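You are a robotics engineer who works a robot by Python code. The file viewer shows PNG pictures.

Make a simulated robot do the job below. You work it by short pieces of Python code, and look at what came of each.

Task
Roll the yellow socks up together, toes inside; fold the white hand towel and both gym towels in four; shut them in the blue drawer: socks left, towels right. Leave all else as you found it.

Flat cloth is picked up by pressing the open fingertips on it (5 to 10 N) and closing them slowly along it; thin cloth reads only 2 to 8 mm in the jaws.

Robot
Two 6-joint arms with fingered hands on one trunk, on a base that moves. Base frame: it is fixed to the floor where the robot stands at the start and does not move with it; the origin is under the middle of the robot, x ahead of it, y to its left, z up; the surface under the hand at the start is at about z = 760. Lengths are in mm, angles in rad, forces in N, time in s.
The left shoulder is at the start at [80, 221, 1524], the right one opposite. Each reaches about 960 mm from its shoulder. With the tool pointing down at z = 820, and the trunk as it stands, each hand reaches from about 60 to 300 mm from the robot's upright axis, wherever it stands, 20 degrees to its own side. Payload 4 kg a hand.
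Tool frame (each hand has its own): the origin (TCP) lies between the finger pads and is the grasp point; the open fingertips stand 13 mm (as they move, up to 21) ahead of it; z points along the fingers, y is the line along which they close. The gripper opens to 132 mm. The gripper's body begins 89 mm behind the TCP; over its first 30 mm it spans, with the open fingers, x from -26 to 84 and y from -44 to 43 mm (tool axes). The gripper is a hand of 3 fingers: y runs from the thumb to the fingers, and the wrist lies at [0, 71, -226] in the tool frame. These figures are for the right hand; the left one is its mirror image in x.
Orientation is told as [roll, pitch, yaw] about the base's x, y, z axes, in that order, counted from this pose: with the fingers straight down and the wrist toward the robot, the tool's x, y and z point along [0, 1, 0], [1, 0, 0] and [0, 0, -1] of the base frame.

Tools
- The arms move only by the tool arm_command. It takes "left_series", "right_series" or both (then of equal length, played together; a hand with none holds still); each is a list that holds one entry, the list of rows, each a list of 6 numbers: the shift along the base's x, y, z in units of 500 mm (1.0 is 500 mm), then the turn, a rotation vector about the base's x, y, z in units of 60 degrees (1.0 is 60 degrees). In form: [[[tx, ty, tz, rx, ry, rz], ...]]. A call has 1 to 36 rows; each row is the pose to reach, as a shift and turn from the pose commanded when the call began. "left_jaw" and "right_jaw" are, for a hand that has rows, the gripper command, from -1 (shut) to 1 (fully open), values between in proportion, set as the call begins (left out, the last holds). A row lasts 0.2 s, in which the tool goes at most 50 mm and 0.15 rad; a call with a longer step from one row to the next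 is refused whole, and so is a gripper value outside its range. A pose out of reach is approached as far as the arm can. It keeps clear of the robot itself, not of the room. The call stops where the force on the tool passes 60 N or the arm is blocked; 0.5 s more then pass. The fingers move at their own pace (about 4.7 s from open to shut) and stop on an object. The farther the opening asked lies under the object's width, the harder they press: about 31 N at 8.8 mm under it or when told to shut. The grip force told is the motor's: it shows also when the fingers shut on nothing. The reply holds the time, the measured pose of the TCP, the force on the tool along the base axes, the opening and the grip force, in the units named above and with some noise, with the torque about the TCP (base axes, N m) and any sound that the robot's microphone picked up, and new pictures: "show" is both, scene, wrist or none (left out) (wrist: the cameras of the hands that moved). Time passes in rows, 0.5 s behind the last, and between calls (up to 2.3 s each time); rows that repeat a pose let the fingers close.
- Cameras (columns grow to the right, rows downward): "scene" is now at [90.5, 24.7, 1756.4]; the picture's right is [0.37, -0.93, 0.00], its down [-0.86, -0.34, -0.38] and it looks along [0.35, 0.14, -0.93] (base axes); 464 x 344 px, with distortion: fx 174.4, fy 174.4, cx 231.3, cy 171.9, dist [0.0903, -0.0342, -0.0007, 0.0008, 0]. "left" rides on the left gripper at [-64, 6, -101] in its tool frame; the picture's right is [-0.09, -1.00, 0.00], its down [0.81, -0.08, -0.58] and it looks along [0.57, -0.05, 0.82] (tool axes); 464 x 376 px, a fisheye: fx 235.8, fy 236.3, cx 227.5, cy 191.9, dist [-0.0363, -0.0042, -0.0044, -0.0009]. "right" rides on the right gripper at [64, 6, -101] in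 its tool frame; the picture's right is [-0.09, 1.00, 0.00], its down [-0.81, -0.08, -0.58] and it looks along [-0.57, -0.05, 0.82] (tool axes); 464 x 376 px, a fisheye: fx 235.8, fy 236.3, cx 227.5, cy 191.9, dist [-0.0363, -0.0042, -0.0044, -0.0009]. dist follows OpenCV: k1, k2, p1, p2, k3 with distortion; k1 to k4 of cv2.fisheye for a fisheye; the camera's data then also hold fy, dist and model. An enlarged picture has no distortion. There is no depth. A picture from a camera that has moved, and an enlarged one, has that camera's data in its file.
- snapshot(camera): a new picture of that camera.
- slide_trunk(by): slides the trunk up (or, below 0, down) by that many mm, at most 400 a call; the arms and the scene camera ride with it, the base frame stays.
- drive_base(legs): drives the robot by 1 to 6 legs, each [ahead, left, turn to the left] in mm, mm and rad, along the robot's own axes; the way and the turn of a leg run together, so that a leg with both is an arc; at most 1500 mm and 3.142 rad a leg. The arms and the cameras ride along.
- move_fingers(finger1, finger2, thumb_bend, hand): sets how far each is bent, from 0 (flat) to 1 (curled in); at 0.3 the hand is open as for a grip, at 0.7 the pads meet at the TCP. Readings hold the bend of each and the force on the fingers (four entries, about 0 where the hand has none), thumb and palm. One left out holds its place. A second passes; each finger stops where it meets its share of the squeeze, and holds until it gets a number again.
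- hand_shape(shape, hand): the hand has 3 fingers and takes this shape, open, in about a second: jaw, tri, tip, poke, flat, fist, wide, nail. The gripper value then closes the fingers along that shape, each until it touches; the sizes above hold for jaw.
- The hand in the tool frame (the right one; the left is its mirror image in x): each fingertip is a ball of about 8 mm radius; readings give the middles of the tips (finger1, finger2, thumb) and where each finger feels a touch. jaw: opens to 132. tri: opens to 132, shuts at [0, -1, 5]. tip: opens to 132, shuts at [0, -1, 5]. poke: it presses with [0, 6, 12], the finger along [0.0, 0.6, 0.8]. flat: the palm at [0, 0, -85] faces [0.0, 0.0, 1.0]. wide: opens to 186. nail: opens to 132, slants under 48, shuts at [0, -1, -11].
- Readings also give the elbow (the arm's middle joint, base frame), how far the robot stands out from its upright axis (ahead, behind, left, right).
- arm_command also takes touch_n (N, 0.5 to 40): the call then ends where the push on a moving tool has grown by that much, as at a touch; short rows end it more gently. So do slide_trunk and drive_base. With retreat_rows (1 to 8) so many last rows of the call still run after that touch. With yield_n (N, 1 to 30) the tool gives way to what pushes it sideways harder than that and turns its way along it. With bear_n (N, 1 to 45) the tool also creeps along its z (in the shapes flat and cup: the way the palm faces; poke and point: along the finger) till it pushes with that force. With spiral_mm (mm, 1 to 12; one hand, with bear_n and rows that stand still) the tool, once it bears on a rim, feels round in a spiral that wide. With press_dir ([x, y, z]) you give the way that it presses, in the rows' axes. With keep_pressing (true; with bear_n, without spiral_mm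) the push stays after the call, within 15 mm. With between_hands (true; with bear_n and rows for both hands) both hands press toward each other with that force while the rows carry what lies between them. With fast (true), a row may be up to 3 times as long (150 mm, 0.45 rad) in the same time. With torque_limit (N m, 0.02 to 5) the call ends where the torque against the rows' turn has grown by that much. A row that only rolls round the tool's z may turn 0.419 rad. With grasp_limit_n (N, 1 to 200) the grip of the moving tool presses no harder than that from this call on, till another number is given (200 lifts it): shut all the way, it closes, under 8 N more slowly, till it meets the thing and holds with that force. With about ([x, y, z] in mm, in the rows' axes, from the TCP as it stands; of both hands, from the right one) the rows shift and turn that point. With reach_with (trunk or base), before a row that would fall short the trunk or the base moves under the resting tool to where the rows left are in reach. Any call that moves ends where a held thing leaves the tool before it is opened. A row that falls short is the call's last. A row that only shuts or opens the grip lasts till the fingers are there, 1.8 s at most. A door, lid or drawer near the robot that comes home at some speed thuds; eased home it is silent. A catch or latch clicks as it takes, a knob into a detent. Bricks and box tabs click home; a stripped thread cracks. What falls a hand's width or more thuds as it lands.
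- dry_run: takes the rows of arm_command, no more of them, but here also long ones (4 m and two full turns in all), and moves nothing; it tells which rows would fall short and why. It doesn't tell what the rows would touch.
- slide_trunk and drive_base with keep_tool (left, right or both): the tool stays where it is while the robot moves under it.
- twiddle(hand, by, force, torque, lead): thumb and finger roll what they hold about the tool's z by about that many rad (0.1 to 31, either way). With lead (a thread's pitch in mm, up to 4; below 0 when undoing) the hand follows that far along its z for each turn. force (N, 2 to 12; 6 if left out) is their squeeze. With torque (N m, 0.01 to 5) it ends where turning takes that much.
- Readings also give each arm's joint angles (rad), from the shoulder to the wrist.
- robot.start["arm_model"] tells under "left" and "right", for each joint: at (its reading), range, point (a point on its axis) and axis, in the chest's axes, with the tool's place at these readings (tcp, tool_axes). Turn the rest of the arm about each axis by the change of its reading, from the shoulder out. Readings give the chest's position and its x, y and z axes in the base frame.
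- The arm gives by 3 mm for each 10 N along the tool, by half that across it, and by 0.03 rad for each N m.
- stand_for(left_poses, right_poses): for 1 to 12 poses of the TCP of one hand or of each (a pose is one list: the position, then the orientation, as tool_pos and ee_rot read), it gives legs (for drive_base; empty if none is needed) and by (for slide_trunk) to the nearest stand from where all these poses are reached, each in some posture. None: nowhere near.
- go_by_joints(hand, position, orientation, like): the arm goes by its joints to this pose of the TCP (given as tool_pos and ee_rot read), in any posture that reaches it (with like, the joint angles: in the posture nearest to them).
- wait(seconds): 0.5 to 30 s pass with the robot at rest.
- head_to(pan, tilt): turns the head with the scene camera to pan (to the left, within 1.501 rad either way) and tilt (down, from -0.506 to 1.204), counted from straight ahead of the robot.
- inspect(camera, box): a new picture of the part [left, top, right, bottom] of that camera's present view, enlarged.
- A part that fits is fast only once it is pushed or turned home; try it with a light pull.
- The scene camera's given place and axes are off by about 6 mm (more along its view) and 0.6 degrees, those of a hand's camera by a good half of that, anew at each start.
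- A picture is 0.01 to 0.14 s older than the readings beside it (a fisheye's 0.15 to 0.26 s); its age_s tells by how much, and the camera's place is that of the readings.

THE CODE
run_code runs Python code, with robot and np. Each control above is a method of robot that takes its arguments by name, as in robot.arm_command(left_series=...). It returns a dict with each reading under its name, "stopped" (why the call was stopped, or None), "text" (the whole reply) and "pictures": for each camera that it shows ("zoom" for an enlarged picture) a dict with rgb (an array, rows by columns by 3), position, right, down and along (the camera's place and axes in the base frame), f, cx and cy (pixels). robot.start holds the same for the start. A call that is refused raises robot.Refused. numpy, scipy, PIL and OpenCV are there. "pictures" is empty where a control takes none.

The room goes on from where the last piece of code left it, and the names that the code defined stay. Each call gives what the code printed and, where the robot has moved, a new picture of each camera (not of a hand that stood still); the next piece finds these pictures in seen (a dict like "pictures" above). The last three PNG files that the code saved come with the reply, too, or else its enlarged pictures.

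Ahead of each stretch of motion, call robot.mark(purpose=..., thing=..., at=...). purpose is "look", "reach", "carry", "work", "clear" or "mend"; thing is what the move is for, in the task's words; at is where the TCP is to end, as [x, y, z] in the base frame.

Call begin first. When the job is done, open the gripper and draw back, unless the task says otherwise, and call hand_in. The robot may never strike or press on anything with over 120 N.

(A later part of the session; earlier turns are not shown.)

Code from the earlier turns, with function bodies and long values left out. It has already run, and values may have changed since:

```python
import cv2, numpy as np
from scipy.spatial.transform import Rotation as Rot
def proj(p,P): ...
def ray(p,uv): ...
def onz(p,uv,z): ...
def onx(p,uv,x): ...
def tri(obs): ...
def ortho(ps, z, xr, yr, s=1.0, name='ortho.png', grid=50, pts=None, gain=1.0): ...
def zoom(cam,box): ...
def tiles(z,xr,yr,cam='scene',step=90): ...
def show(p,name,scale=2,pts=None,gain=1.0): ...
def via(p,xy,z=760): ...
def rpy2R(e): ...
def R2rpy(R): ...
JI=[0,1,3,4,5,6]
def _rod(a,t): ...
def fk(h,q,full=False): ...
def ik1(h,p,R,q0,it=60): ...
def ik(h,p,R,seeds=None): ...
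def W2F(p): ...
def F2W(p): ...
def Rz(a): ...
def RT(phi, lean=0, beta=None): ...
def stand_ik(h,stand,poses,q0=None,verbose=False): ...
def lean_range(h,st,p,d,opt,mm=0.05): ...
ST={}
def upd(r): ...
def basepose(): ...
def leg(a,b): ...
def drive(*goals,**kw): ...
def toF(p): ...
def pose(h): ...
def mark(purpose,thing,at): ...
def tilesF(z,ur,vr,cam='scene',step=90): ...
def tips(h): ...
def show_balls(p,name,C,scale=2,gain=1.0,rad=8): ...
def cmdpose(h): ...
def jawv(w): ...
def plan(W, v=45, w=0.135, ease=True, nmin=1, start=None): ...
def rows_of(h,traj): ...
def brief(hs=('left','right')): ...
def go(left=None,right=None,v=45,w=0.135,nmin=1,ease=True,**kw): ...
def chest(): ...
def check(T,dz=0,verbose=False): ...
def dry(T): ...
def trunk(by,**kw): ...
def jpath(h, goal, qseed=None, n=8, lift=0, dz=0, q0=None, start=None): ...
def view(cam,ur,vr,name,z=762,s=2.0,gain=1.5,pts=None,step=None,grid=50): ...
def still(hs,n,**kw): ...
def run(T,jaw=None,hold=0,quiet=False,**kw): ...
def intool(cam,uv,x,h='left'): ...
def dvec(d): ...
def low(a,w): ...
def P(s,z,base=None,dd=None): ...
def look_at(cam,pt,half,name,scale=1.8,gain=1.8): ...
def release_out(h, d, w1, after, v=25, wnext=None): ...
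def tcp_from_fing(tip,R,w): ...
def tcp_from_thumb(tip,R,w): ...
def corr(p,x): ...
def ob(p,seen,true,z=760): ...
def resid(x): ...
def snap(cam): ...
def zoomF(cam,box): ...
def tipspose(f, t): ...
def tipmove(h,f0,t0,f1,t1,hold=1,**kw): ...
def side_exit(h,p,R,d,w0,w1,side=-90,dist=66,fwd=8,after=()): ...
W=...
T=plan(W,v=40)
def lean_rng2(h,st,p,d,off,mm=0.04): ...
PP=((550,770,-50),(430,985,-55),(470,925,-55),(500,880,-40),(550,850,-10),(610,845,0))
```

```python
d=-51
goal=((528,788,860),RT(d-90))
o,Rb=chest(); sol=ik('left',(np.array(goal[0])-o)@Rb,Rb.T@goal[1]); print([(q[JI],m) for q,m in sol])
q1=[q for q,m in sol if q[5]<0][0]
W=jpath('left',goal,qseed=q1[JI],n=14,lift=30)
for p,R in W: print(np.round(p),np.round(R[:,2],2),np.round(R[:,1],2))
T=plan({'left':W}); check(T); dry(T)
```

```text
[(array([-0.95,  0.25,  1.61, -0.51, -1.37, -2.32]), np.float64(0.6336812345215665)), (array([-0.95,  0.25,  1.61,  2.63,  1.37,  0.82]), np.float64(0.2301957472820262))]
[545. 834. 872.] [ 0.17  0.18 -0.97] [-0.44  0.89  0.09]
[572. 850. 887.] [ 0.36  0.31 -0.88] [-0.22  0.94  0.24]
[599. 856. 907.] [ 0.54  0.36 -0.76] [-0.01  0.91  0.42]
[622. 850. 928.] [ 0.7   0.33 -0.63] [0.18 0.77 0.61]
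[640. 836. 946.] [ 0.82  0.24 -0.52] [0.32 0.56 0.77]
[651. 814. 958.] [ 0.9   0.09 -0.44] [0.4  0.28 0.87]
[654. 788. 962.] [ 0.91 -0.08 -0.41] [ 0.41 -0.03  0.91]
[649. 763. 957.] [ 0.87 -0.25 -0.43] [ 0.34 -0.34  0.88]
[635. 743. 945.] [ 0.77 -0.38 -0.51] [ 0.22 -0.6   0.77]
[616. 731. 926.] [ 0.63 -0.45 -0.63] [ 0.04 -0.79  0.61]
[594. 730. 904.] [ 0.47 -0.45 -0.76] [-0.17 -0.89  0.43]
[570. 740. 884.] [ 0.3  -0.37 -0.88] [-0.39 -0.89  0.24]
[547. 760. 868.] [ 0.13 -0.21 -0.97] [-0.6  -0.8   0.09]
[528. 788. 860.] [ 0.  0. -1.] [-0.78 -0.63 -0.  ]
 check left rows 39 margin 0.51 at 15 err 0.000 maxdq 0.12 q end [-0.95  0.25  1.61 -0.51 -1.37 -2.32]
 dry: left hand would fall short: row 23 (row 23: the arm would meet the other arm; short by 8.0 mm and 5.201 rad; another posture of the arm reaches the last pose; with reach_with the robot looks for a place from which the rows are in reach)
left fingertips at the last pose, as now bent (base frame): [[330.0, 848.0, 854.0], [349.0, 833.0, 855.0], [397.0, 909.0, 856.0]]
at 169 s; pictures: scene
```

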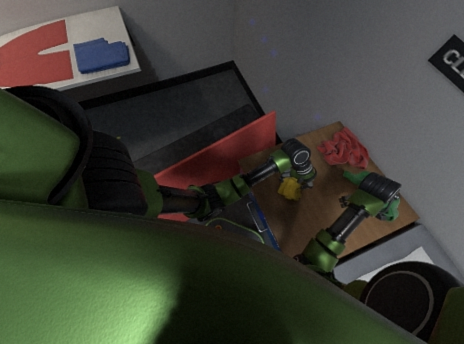

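```python
TL=plan({'left':W},w=0.14)['left']
TR=plan({'right':[((640,440,890),RT(125))]},v=30)['right']
T={'left':TL,'right':TR+[TR[-1]]*(len(TL)-len(TR))}; check(T); dry(T)
mark('mend','yellow socks',goal[0])
r=run(T,jaw={'left':112})
r=trunk(1305-ST['chest position'][2],keep_tool='both')
_=view('left',(440,720),(680,920),'b.png',s=3,gain=1.8,z=780,step=120)
z=look_at('left',(520,775,780),60,'a.png',gain=2.4,scale=2)
```

```text
check left rows 37 margin 0.51 at 14 err 0.000 maxdq 0.13 q end [-0.95  0.25  1.61 -0.51 -1.37 -2.32]
 check right rows 37 margin 0.32 at 7 err 0.000 maxdq 0.09 q end [ 0.83 -0.24  2.25 -0.54 -1.54 -2.34]
 dry: left hand would fall short: row 23, 24, 25, 26, 27, 28, 29, 30, 31, 32, 33, 34, 35, 36 (row 23: joint 6 at its end (1 is at the shoulder); short by 5.0 mm and 2.339 rad; another posture of the arm reaches the last pose; with reach_with the robot looks for a place from which the rows are in reach)
left fingertips at the last pose, as now bent (base frame): [[330.0, 848.0, 854.0], [349.0, 833.0, 855.0], [397.0, 909.0, 856.0]]
right fingertips at the last pose, as now bent (base frame): [[512.0, 568.0, 886.0], [530.0, 585.0, 886.0], [569.0, 530.0, 887.0]]
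  left p [528.2 787.9 860.2] y [-0.78 -0.63 -0.  ] z [ 0.  0. -1.] F [-0.4 -0.6  0. ] w 112.4 g 0.1 tipz [854.3 854.8 856.1] ff [0.1, 0.0, 0.0, 0.1, 0.1, 0.0] q [-0.96  0.24  1.61 -0.52 -1.38 -2.31]
  right p [640.4 439.6 890.7] y [-0.58  0.82  0.  ] z [-0. -0. -1.] F [0.3 0.  0.2] w 50.0 g 0.0 tipz [884.8 886.  886.7] ff [0.0, 0.1, 0.0, 0.0, 0.0, 0.0] q [ 0.84 -0.24  2.25 -0.53 -1.53 -2.35]
trunk None [-3.5, 621.1, 1305.9]
at 179 s; pictures: scene, right, left, b.png, a.png
```

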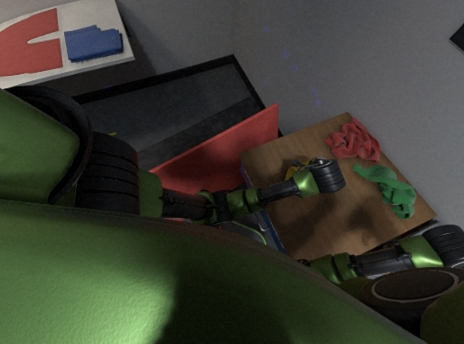

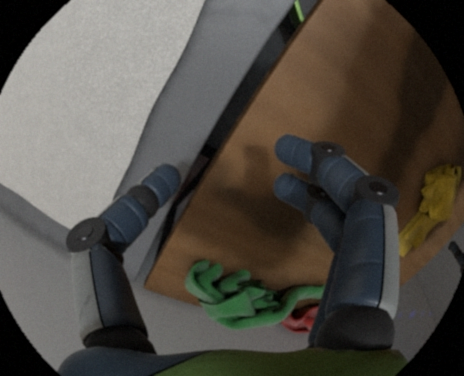

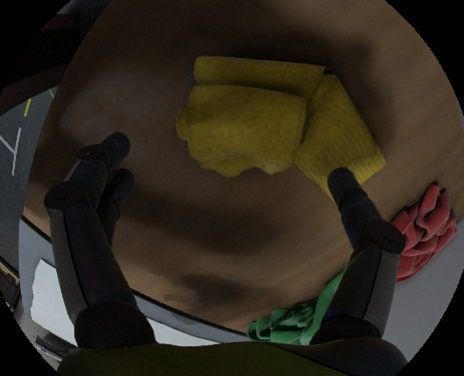

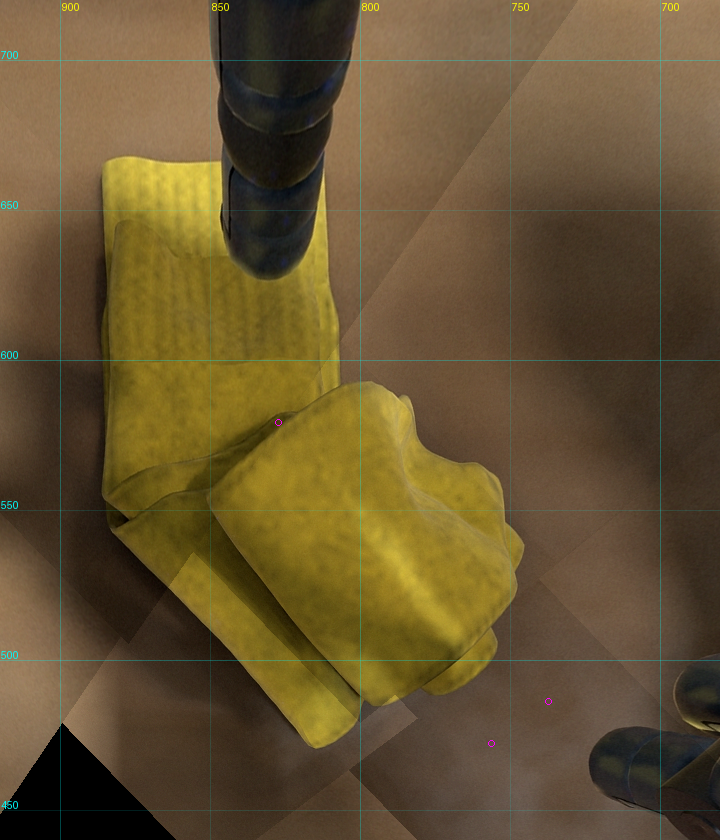

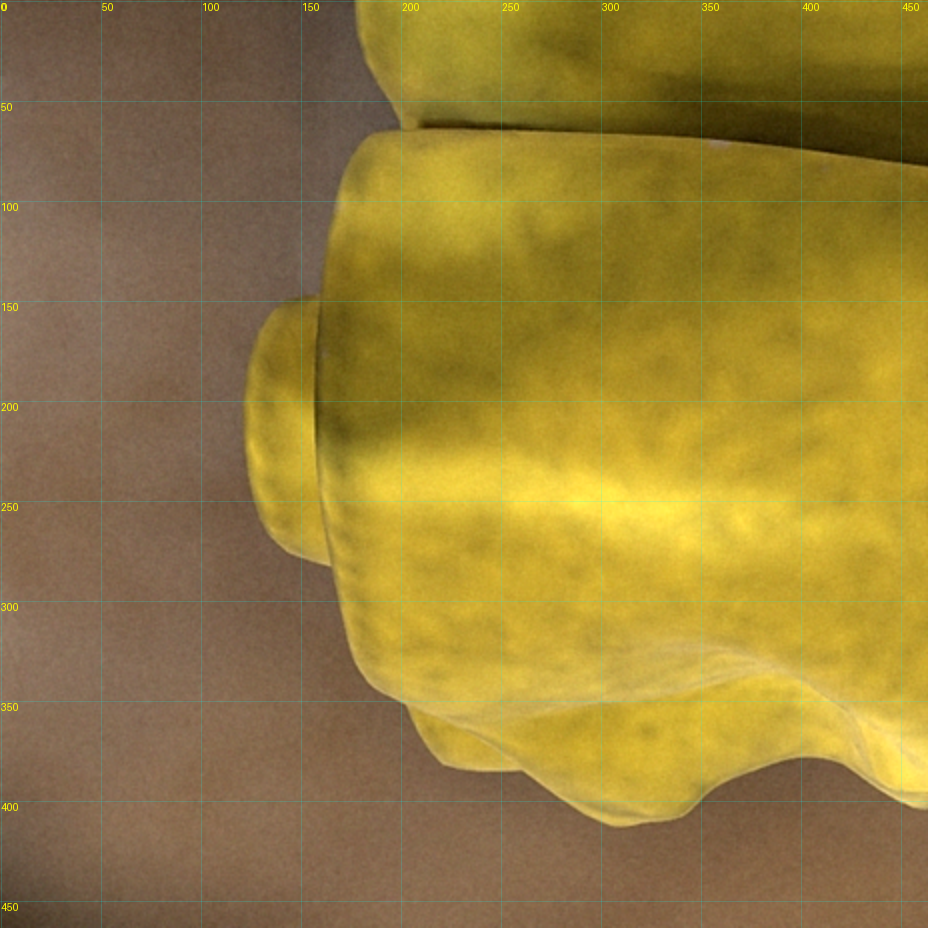

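```python
def axpose(f,t,lean,d):
    # fingers' middle f (right end), thumb t (left end); hand leaned about that line toward d
    f=np.array(f,float);t=np.array(t,float); y=(f-t); L=np.linalg.norm(y); y/=L
    z=np.array([0,0,-1.]); z=z-(z@y)*y; z/=np.linalg.norm(z); x=np.cross(y,z); R=np.array([x,y,z]).T
    R=Rot.from_rotvec(-y*np.radians(lean)*np.sign(-y@np.cross([0,0,1],dvec(d)))).as_matrix()@R
    return ((f+t)/2-R[:,2]*4.5,R),L-16
f0,t0=np.array([482,753,774.]),np.array([583,834,787.]); g,w=axpose(f0,t0,0,d); print(g,w, np.round(axpose(f0,t0,30,d)[0][1][:,2],2))
r=go(left=[(g[0]+[0,0,30],g[1]),g],v=25,jaw={'left':w})
r=run({'left':[g]*9},jaw={'left':62},grasp_limit_n=5)
print(ST['left_fingertips'])
show(snap('left'),'a.png',2,gain=2.2)
z=look_at('right',(520,785,778),30,'b.png',gain=1.8)
```

```text
(array([532.15, 793.22, 784.98]), array([[ 0.63, -0.78,  0.08],
       [-0.78, -0.62,  0.06],
       [-0.  , -0.1 , -0.99]])) 114.1191761424887 [-0.25  0.44 -0.86]
  left p [532.3 793.3 784.7] y [-0.78 -0.62 -0.1 ] z [ 0.07  0.06 -1.  ] F [-0.5 -0.3  0.2] w 114.1 g 0.0 tipz [774.  773.1 787.2] ff [0.0, 0.0, 0.0, 0.1, 0.1, 0.0] q [-0.98  0.21  1.63 -0.6  -1.31 -2.28]
  note: ['left_mean force: [-0.4, -0.35, 0.17]', 'right_mean force: [-0.03, 0.83, 0.45]']
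  left p [532.2 793.2 784.6] y [-0.78 -0.62 -0.1 ] z [ 0.07  0.06 -1.  ] F [-0.4 -0.2  0.1] w 51.7 g 0.4 tipz [775.8 775.9 783.8] ff [0.0, 0.0, 0.0, 0.1, 0.1, 0.0] q [-0.98  0.21  1.63 -0.6  -1.31 -2.28]
[[-12.3, 31.8, 5.8], [12.1, 33.6, 5.4], [-0.1, -34.7, 4.1]]
at 184 s; pictures: scene, left, a.png, b.png
```

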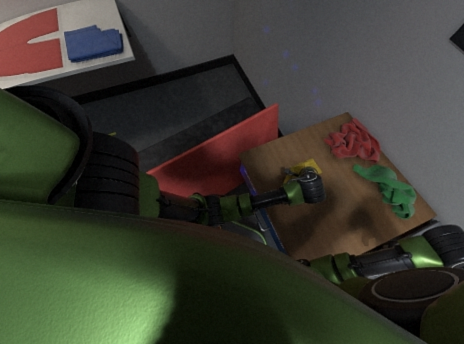

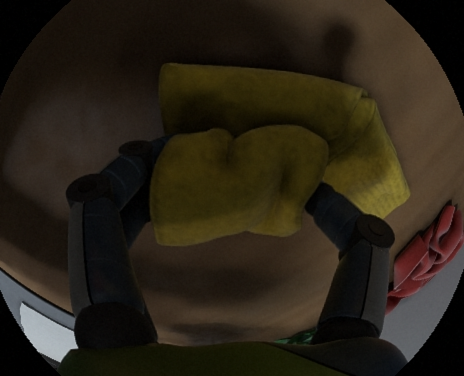

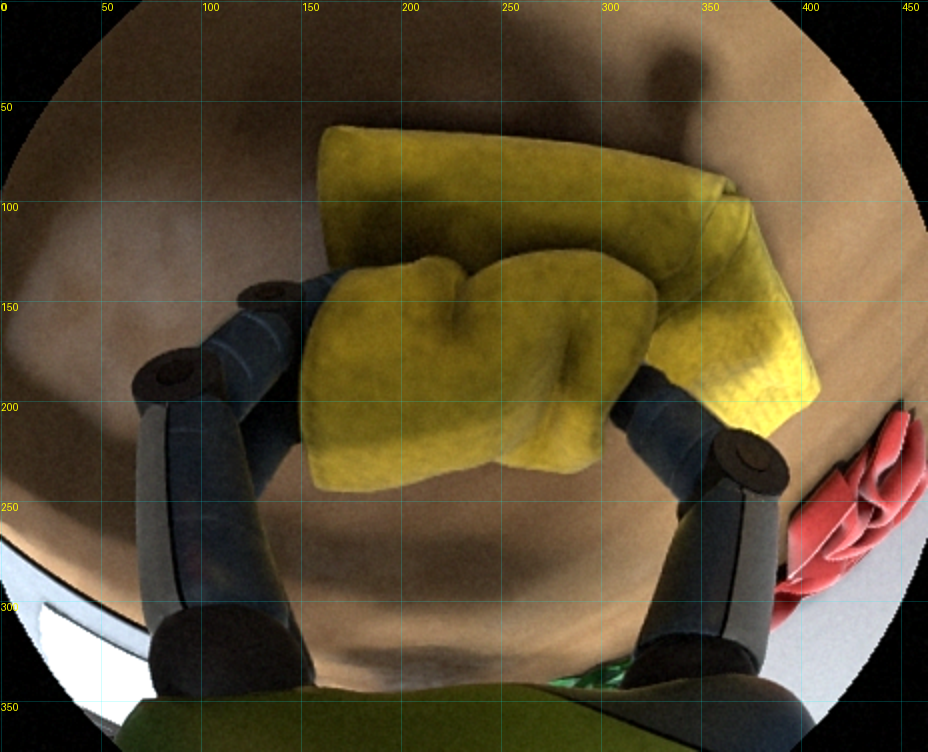

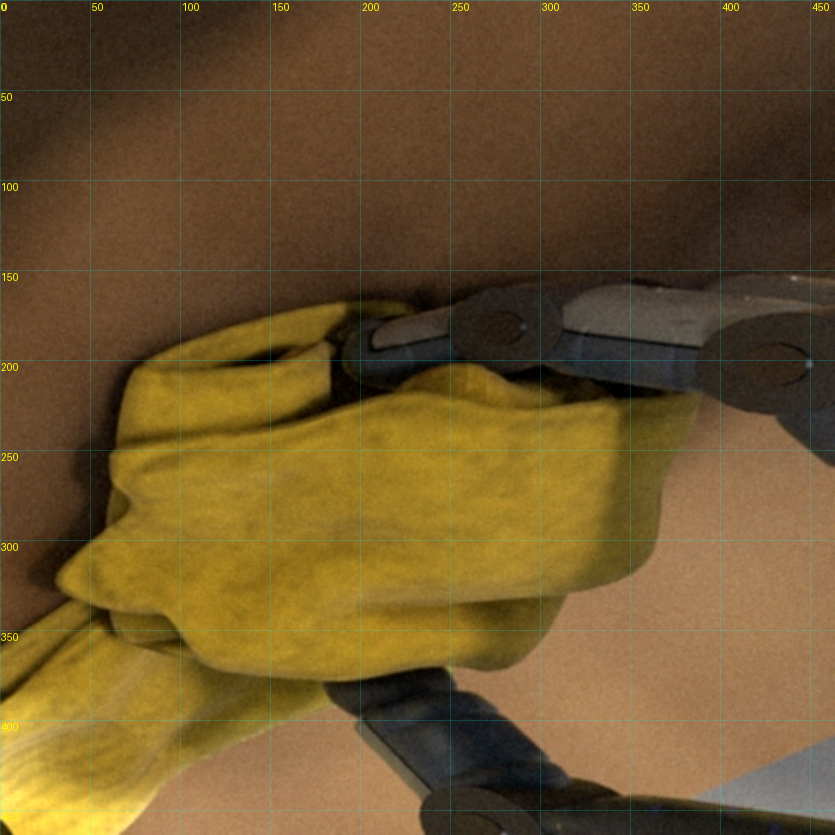

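```python
p,R=cmdpose('left')
T=plan({'left':[((528,800,812),None),((495,855,832),RT(d-92,-8,d)),((462,905,815),RT(d-93,-15,d))]},v=18); check(T)
r=run(T)
show(snap('left'),'a.png',2,gain=2.2)
z=look_at('right',(480,880,785),34,'b.png',gain=1.8)
Sz=view('scene',(380,700),(740,1020),'c.png',s=2.6,gain=1.5,z=770,step=40)
```

```text
check left rows 10 margin 0.33 at 9 err 0.000 maxdq 0.08 q end [-0.54  0.    1.98 -0.06 -1.23 -2.67]
  left p [461.8 905.4 814.7] y [-0.81 -0.59 -0.01] z [ 0.16 -0.2  -0.97] F [ 0.1 -2.1  0.3] w 51.3 g 1.2 tipz [805.6 812.3 811. ] ff [0.0, 0.0, 0.1, 0.1, 0.0, 0.0] q [-0.56  0.    1.98 -0.07 -1.24 -2.66]
at 186 s; pictures: scene, left, a.png, b.png, c.png
```

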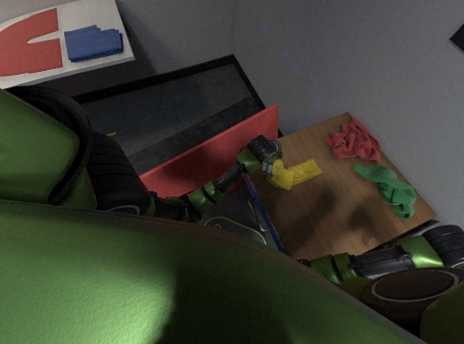

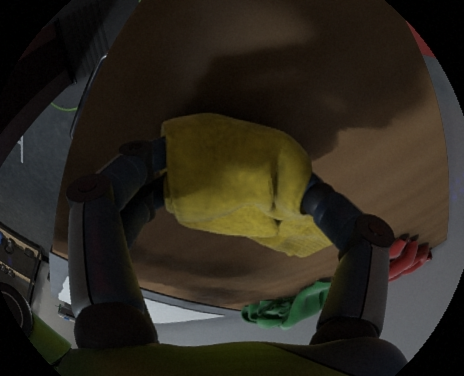

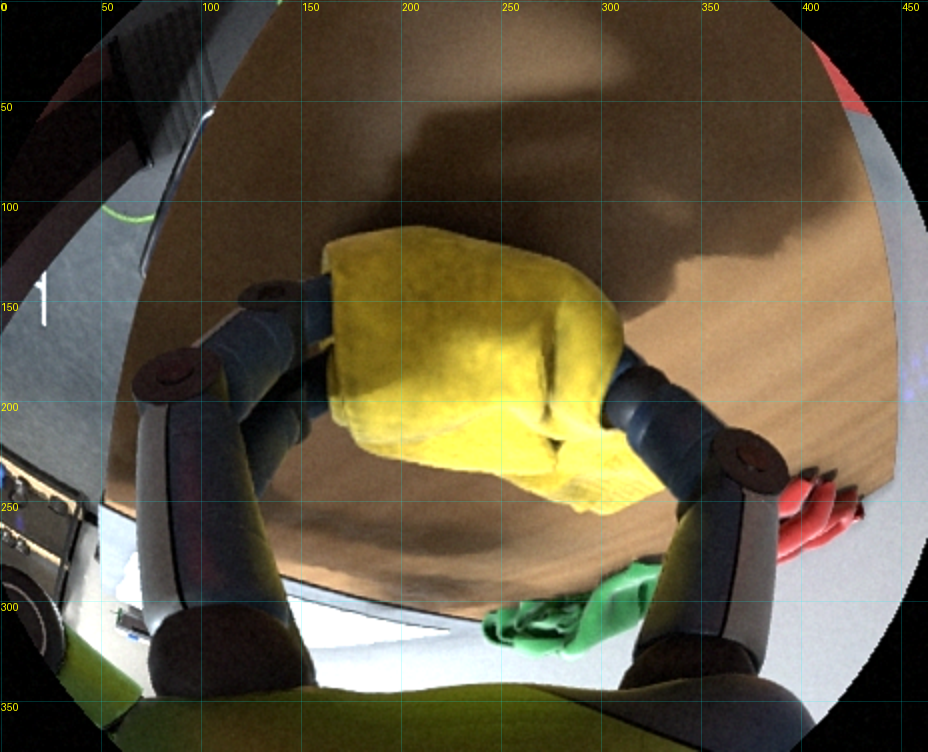

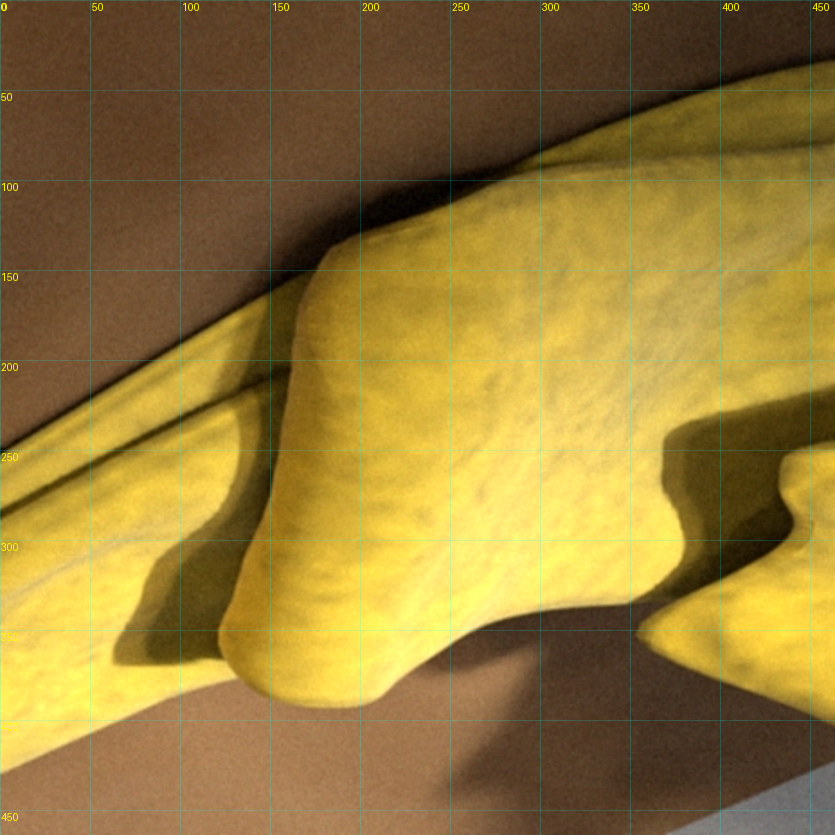

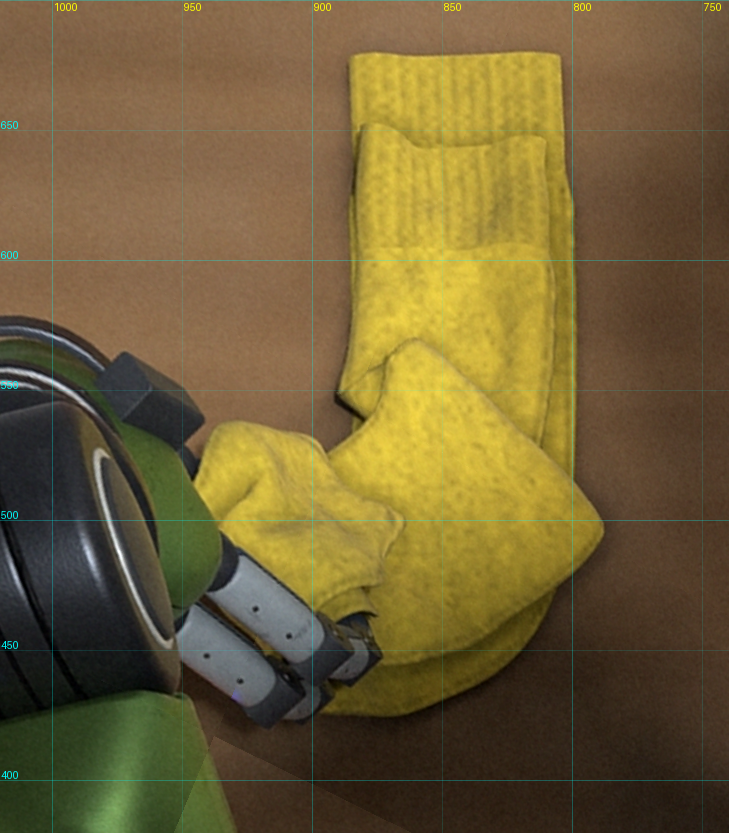

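```python
T=plan({'left':[((440,938,800),RT(d-93,-12,d)),((424,962,792),RT(d-94,-10,d))]},v=14); check(T)
r=run(T)
show(snap('left'),'a.png',2,gain=2.2)
z=look_at('right',(460,900,780),40,'b.png',gain=1.8)
Sz=view('scene',(380,700),(740,1020),'c.png',s=2.6,gain=1.5,z=770,step=40)
```

```text
check left rows 7 margin 0.15 at 6 err 0.000 maxdq 0.04 q end [-0.41 -0.04  1.97 -0.02 -1.2  -2.85]
  left p [423.6 962.5 791.7] y [-0.82 -0.58 -0.01] z [ 0.11 -0.14 -0.98] F [ 0.1 -1.2  0.2] w 51.3 g 0.7 tipz [783.6 788.3 787.9] ff [0.1, 0.0, 0.0, 0.0, 0.0, 0.0] q [-0.42 -0.05  1.98 -0.02 -1.2  -2.84]
at 188 s; pictures: scene, left, a.png, b.png, c.png
```

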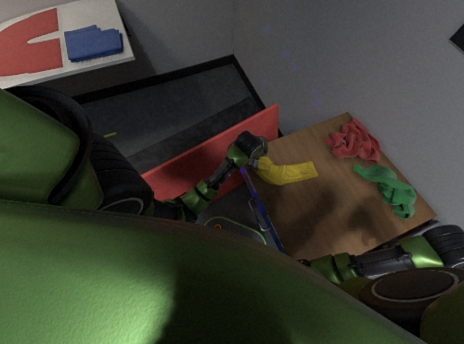

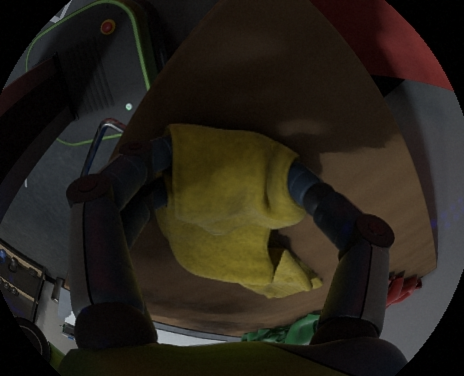

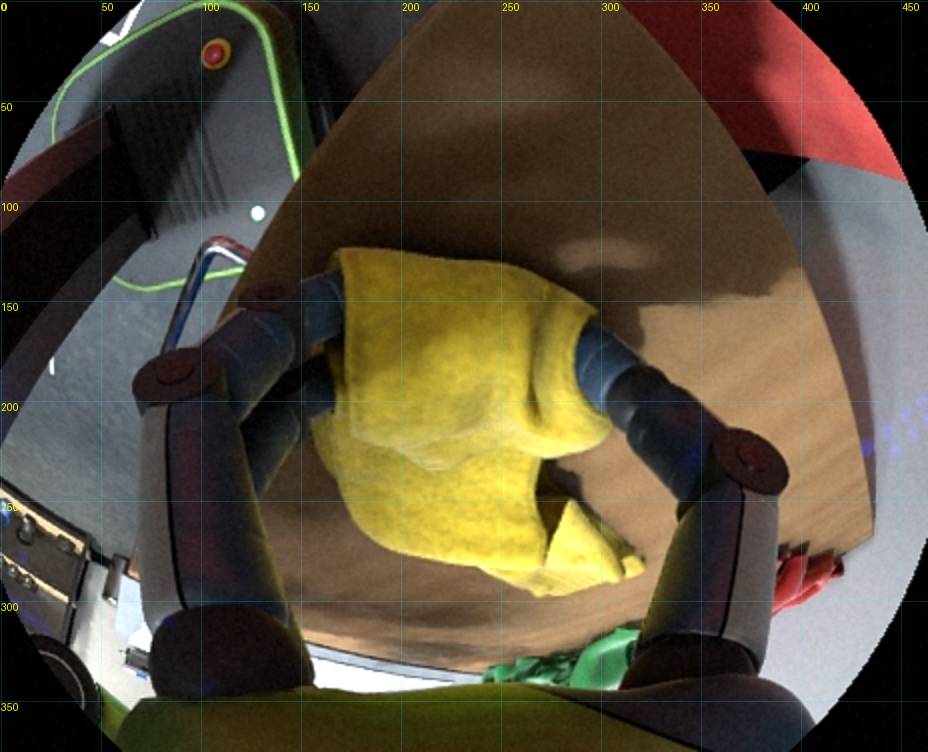

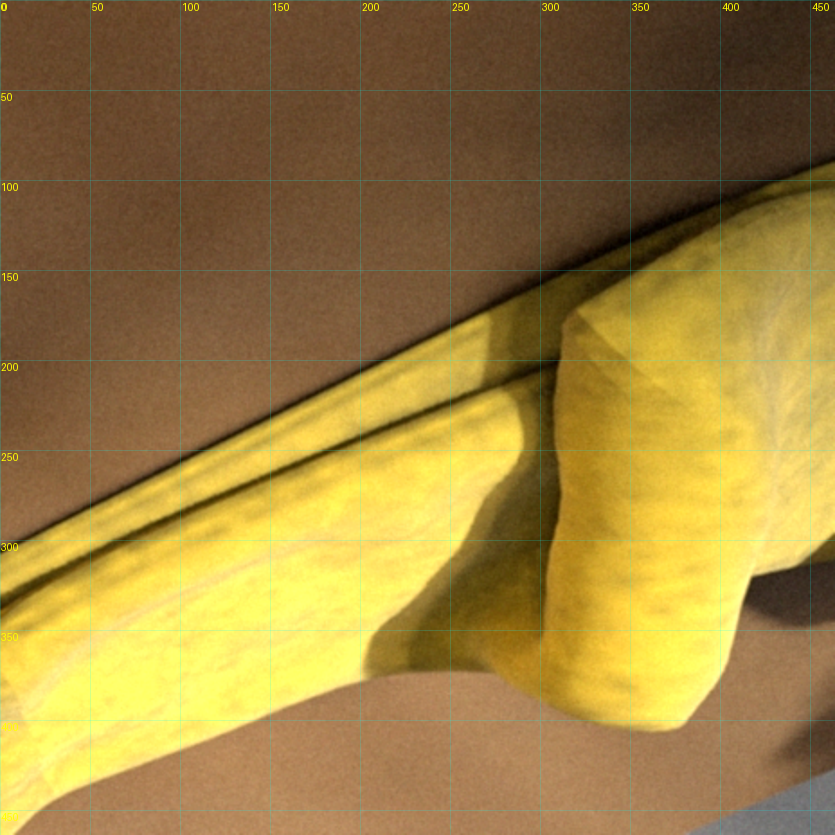

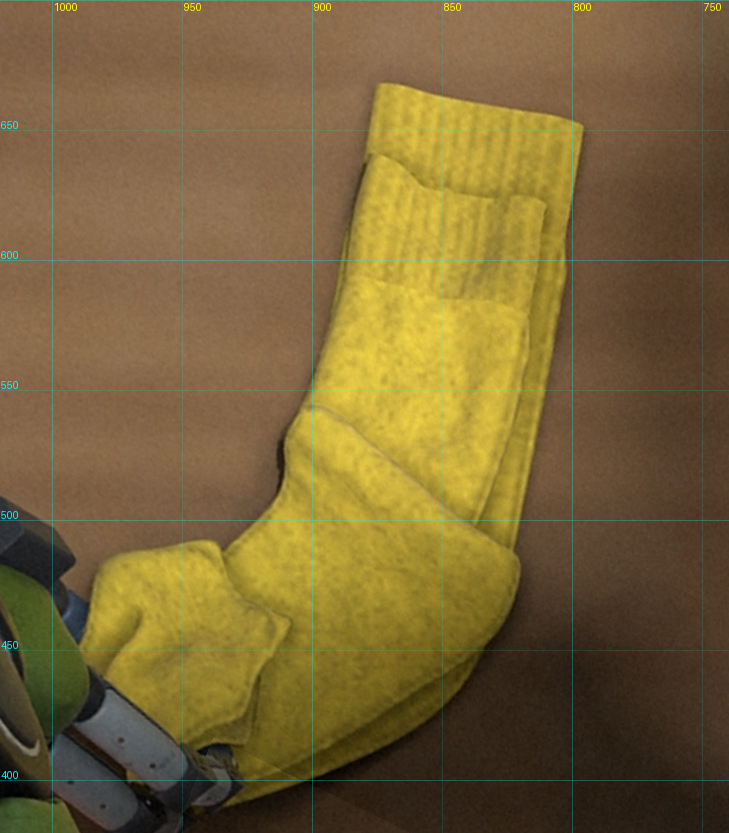

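```python
T=plan({'right':[((630,660,880),RT(150)),((602,850,815),RT(171)),((602,850,785),RT(171))]},v=40); check(T); dry(T)
```

```text
check right rows 13 margin 0.16 at 1 err 0.000 maxdq 0.13 q end [-0.25  0.09  1.81 -0.64 -1.6  -2.06]
 dry: every row is in reach
right fingertips at the last pose, as now bent (base frame): [[395.0, 936.0, 780.0], [396.0, 960.0, 780.0], [462.0, 950.0, 781.0]]
at 188 s; pictures: scene
```

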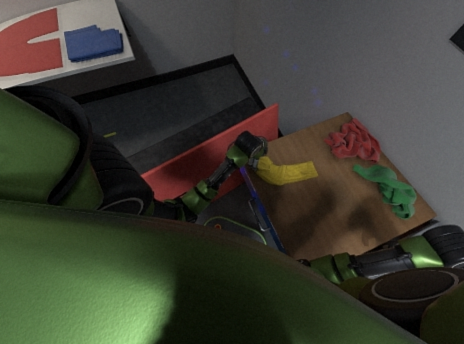

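```python
mark('mend','yellow socks',(602,850,779))
r=run(T,jaw={'right':27},quiet=True)
r=still(['right'],4,bear_n=5)
r=still(['right'],6,bear_n=5,jaw={'right':0},grasp_limit_n=12)
r=go(right=[((612,848,795),None)],v=12)
show(snap('right'),'a.png',2,gain=1.6)
z=look_at('right',(615,848,778),80,'b.png',gain=1.6)
```

```text
note: ['left_mean force: [0.27, -1.34, 0.26]', 'right_mean force: [-0.15, -0.05, 0.79]']
  right p [601.6 850.5 779.3] y [-0.99  0.16  0.  ] z [-0. -0. -1.] F [-0.6 -0.2  1.4] w 28.2 g 0.0 tipz [773.9 774.5 775.2] ff [0.0, 0.1, 0.0, 0.0, 0.1, 0.0] q [-0.25  0.08  1.81 -0.64 -1.59 -2.05]
  note: ['left_mean force: [0.29, -1.42, 0.3]', 'right_mean force: [-0.85, 0.86, 4.29]']
  right p [601.6 850.8 779. ] y [-0.99  0.16  0.  ] z [ 0.  0. -1.] F [-0.9  1.3  5. ] w 0.0 g 11.6 tipz [772.8 774.2 775.2] ff [0.0, 0.1, 0.0, 0.1, 0.0, 0.1] q [-0.25  0.08  1.81 -0.64 -1.59 -2.05]
  right p [611.4 847.4 794.6] y [-0.99  0.16  0.  ] z [-0. -0. -1.] F [-0.4  0.4 -0.4] w 0.0 g 11.9 tipz [788.4 788.9 790.8] ff [0.1, 0.0, 0.0, 0.0, 0.1, 0.0] q [-0.22  0.09  1.84 -0.64 -1.61 -2.1 ]
at 197 s; pictures: scene, right, a.png, b.png
```

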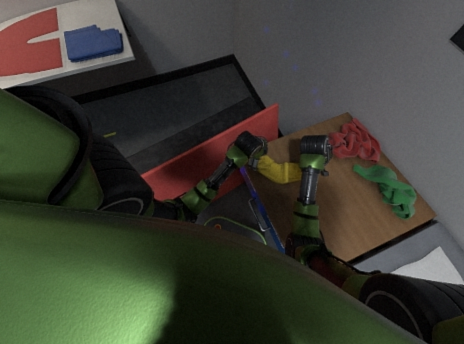

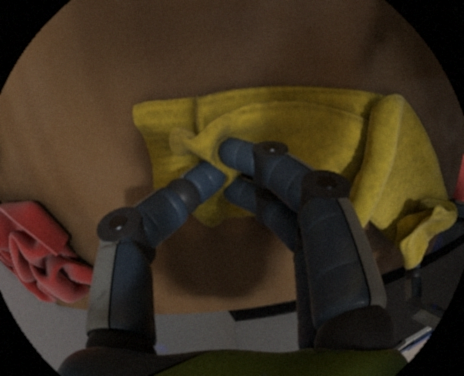

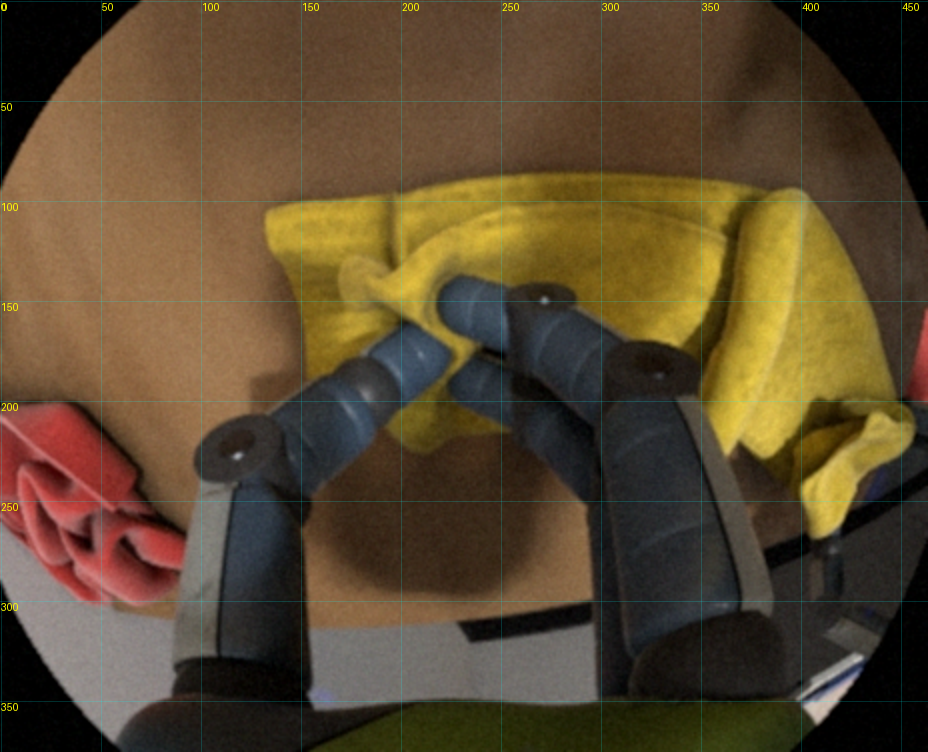

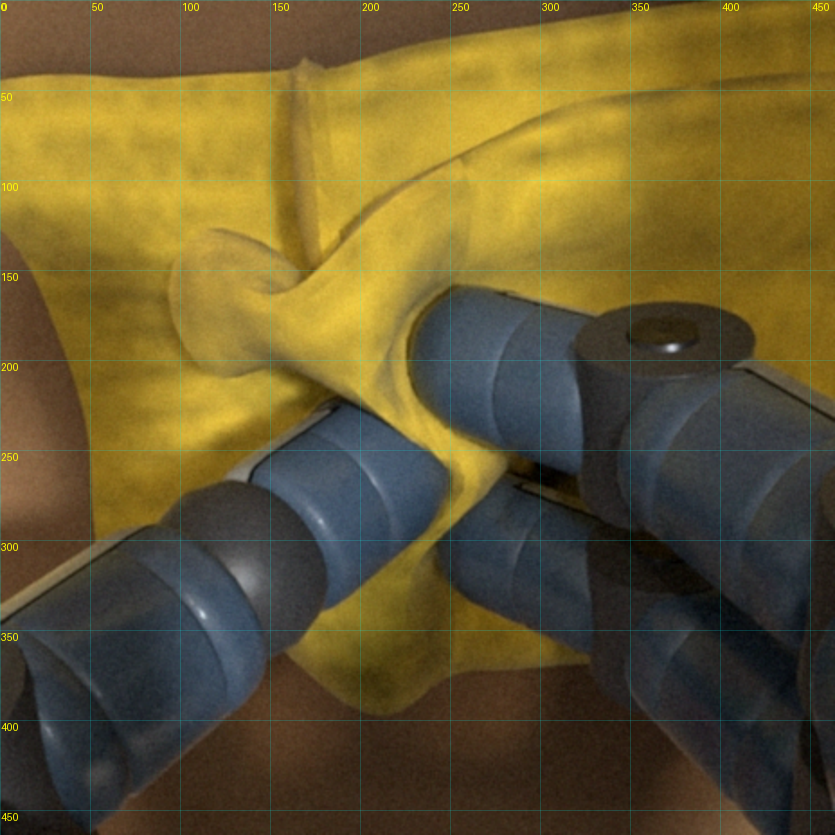

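```python
r=go(right=[((640,840,786),None)],v=10)
show(snap('right'),'a.png',2,gain=1.6)
Sz=view('scene',(380,700),(740,1020),'c.png',s=2.6,gain=1.5,z=770,step=40)
```

```text
note: ['stopped in row 4 (left hand): the held thing left the tool; the commanded pose is now the measured one']
  STOPPED stopped in row 4 (left hand): the held thing left the tool; the commanded pose is now the measured one
  right p [634.1 841.2 787.5] y [-0.99  0.16  0.  ] z [-0. -0. -1.] F [-0.6  0.2 -0.1] w 0.0 g 12.2 tipz [781.3 782.4 783.7] ff [0.1, 0.0, 0.0, 0.0, 0.0, 0.0] q [-0.17  0.11  1.8  -0.62 -1.56 -2.12]
at 199 s; pictures: scene, right, left, a.png, c.png
```

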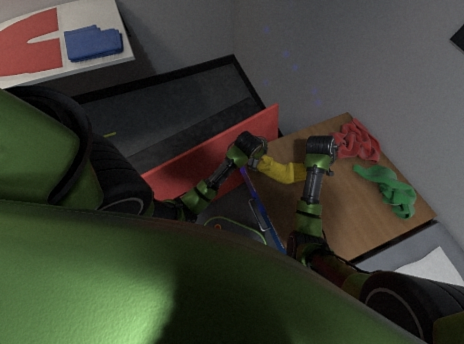

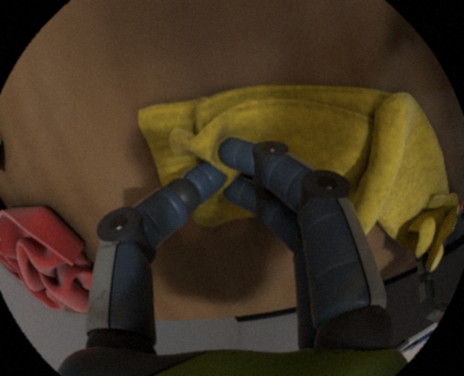

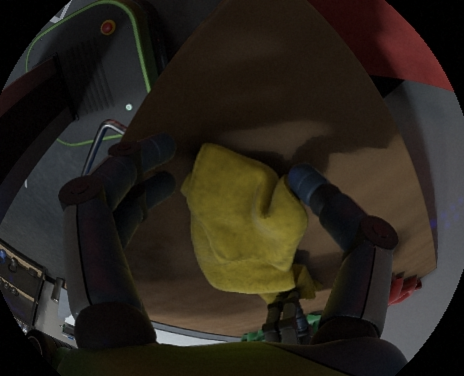

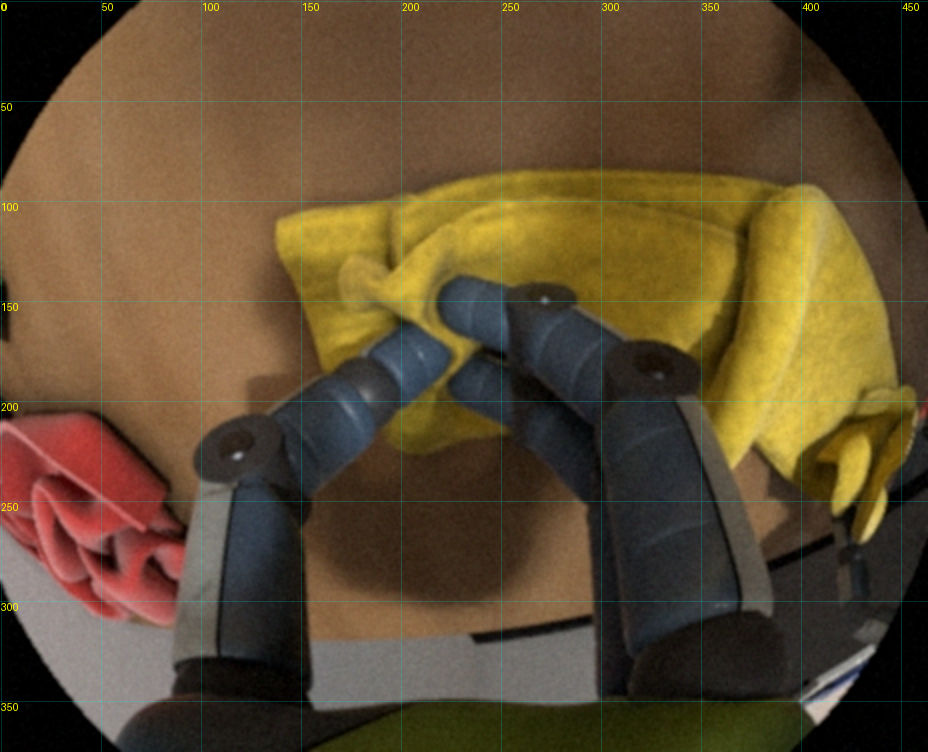

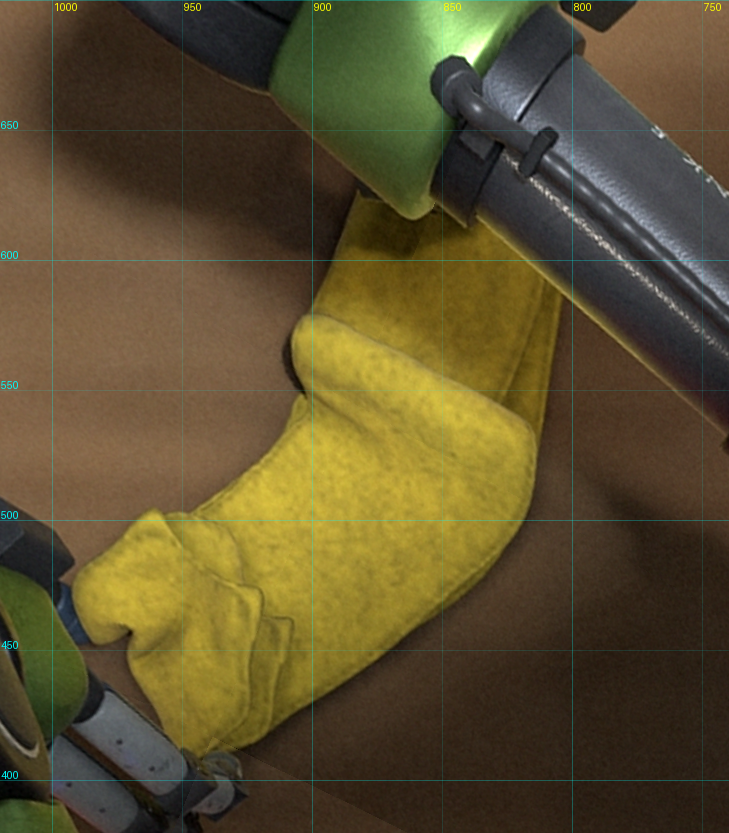

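```python
r=run(plan({'right':[((634,841,783),None)]},v=3,ease=False,nmin=3),jaw={'right':18},quiet=True)
r=go(right=[((634,841,815),None)],left=[((420,968,822),RT(d-94,-10,d))],v=20,jaw={'left':105})
show(snap('right'),'a.png',2,gain=1.6)
show(snap('left'),'b.png',2,gain=2.2)
z=look_at('right',(455,950,780),26,'c.png',gain=1.8)
```

```text
left p [418.9 968.6 821.7] y [-0.82 -0.58 -0.01] z [ 0.11 -0.14 -0.98] F [-0.3 -1.2  0. ] w 104.0 g 0.0 tipz [813.1 818.3 818.8] ff [0.0, 0.0, 0.0, 0.0, 0.0, 0.0] q [-0.4  -0.03  2.05 -0.01 -1.29 -2.86]
  right p [634.2 840.8 814.9] y [-0.99  0.16  0.  ] z [ 0.  0. -1.] F [-0.1  1.2  0.3] w 19.6 g 0.1 tipz [810.2 810.  810.7] ff [0.0, 0.0, 0.1, 0.0, 0.0, 0.0] q [-0.17  0.13  1.86 -0.62 -1.62 -2.17]
at 201 s; pictures: scene, right, left, a.png, b.png, c.png
```

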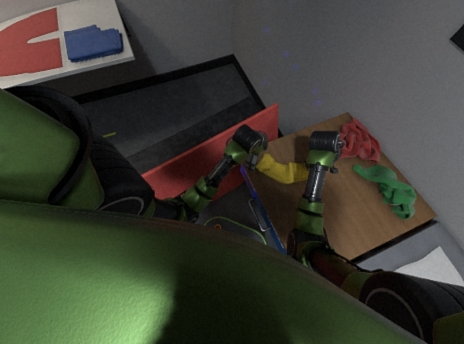

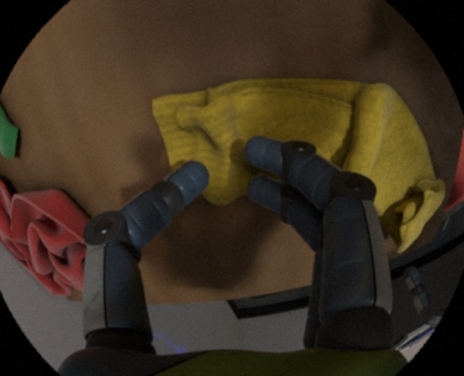

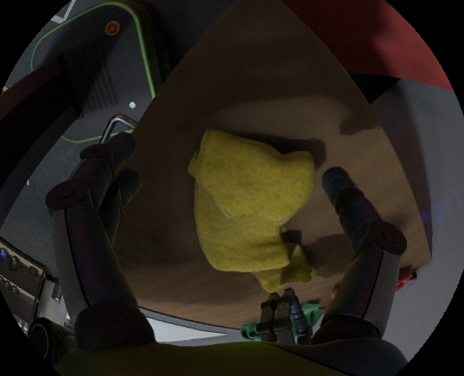

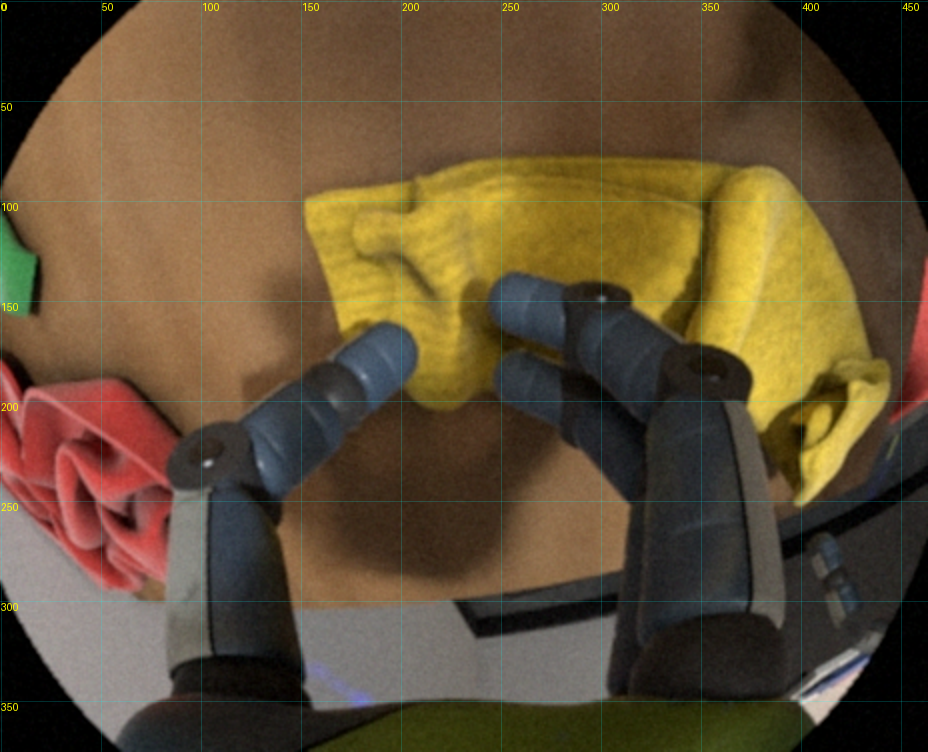

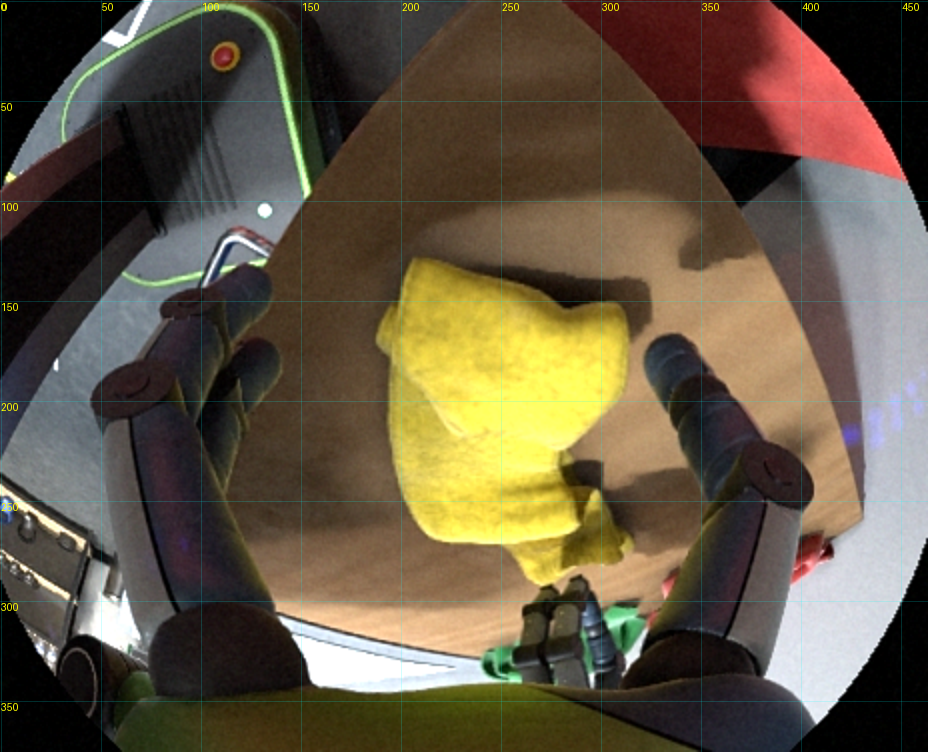

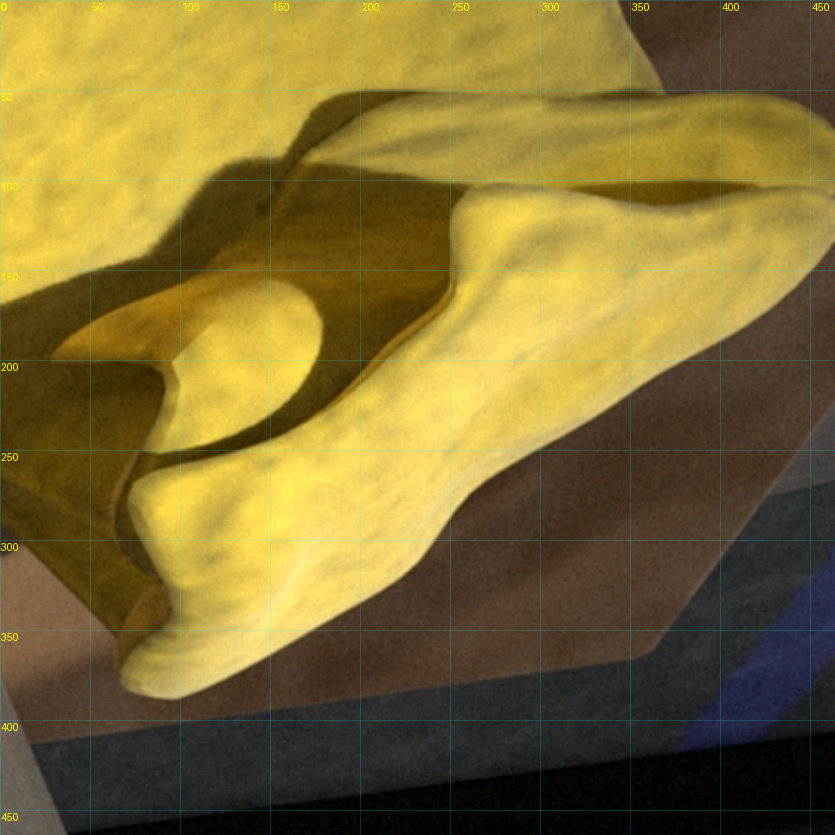

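```python
_=view('left',(370,560),(860,1040),'a.png',s=4,gain=2.0,z=778,step=120,grid=10)
Sz=view('scene',(370,560),(860,1040),'b.png',s=4,gain=1.5,z=778,step=30,grid=10)
_=view('right',(520,700),(770,930),'c.png',s=4,gain=1.5,z=770,step=120,grid=10)
```

```text
at 201 s; pictures: a.png, b.png, c.png
```

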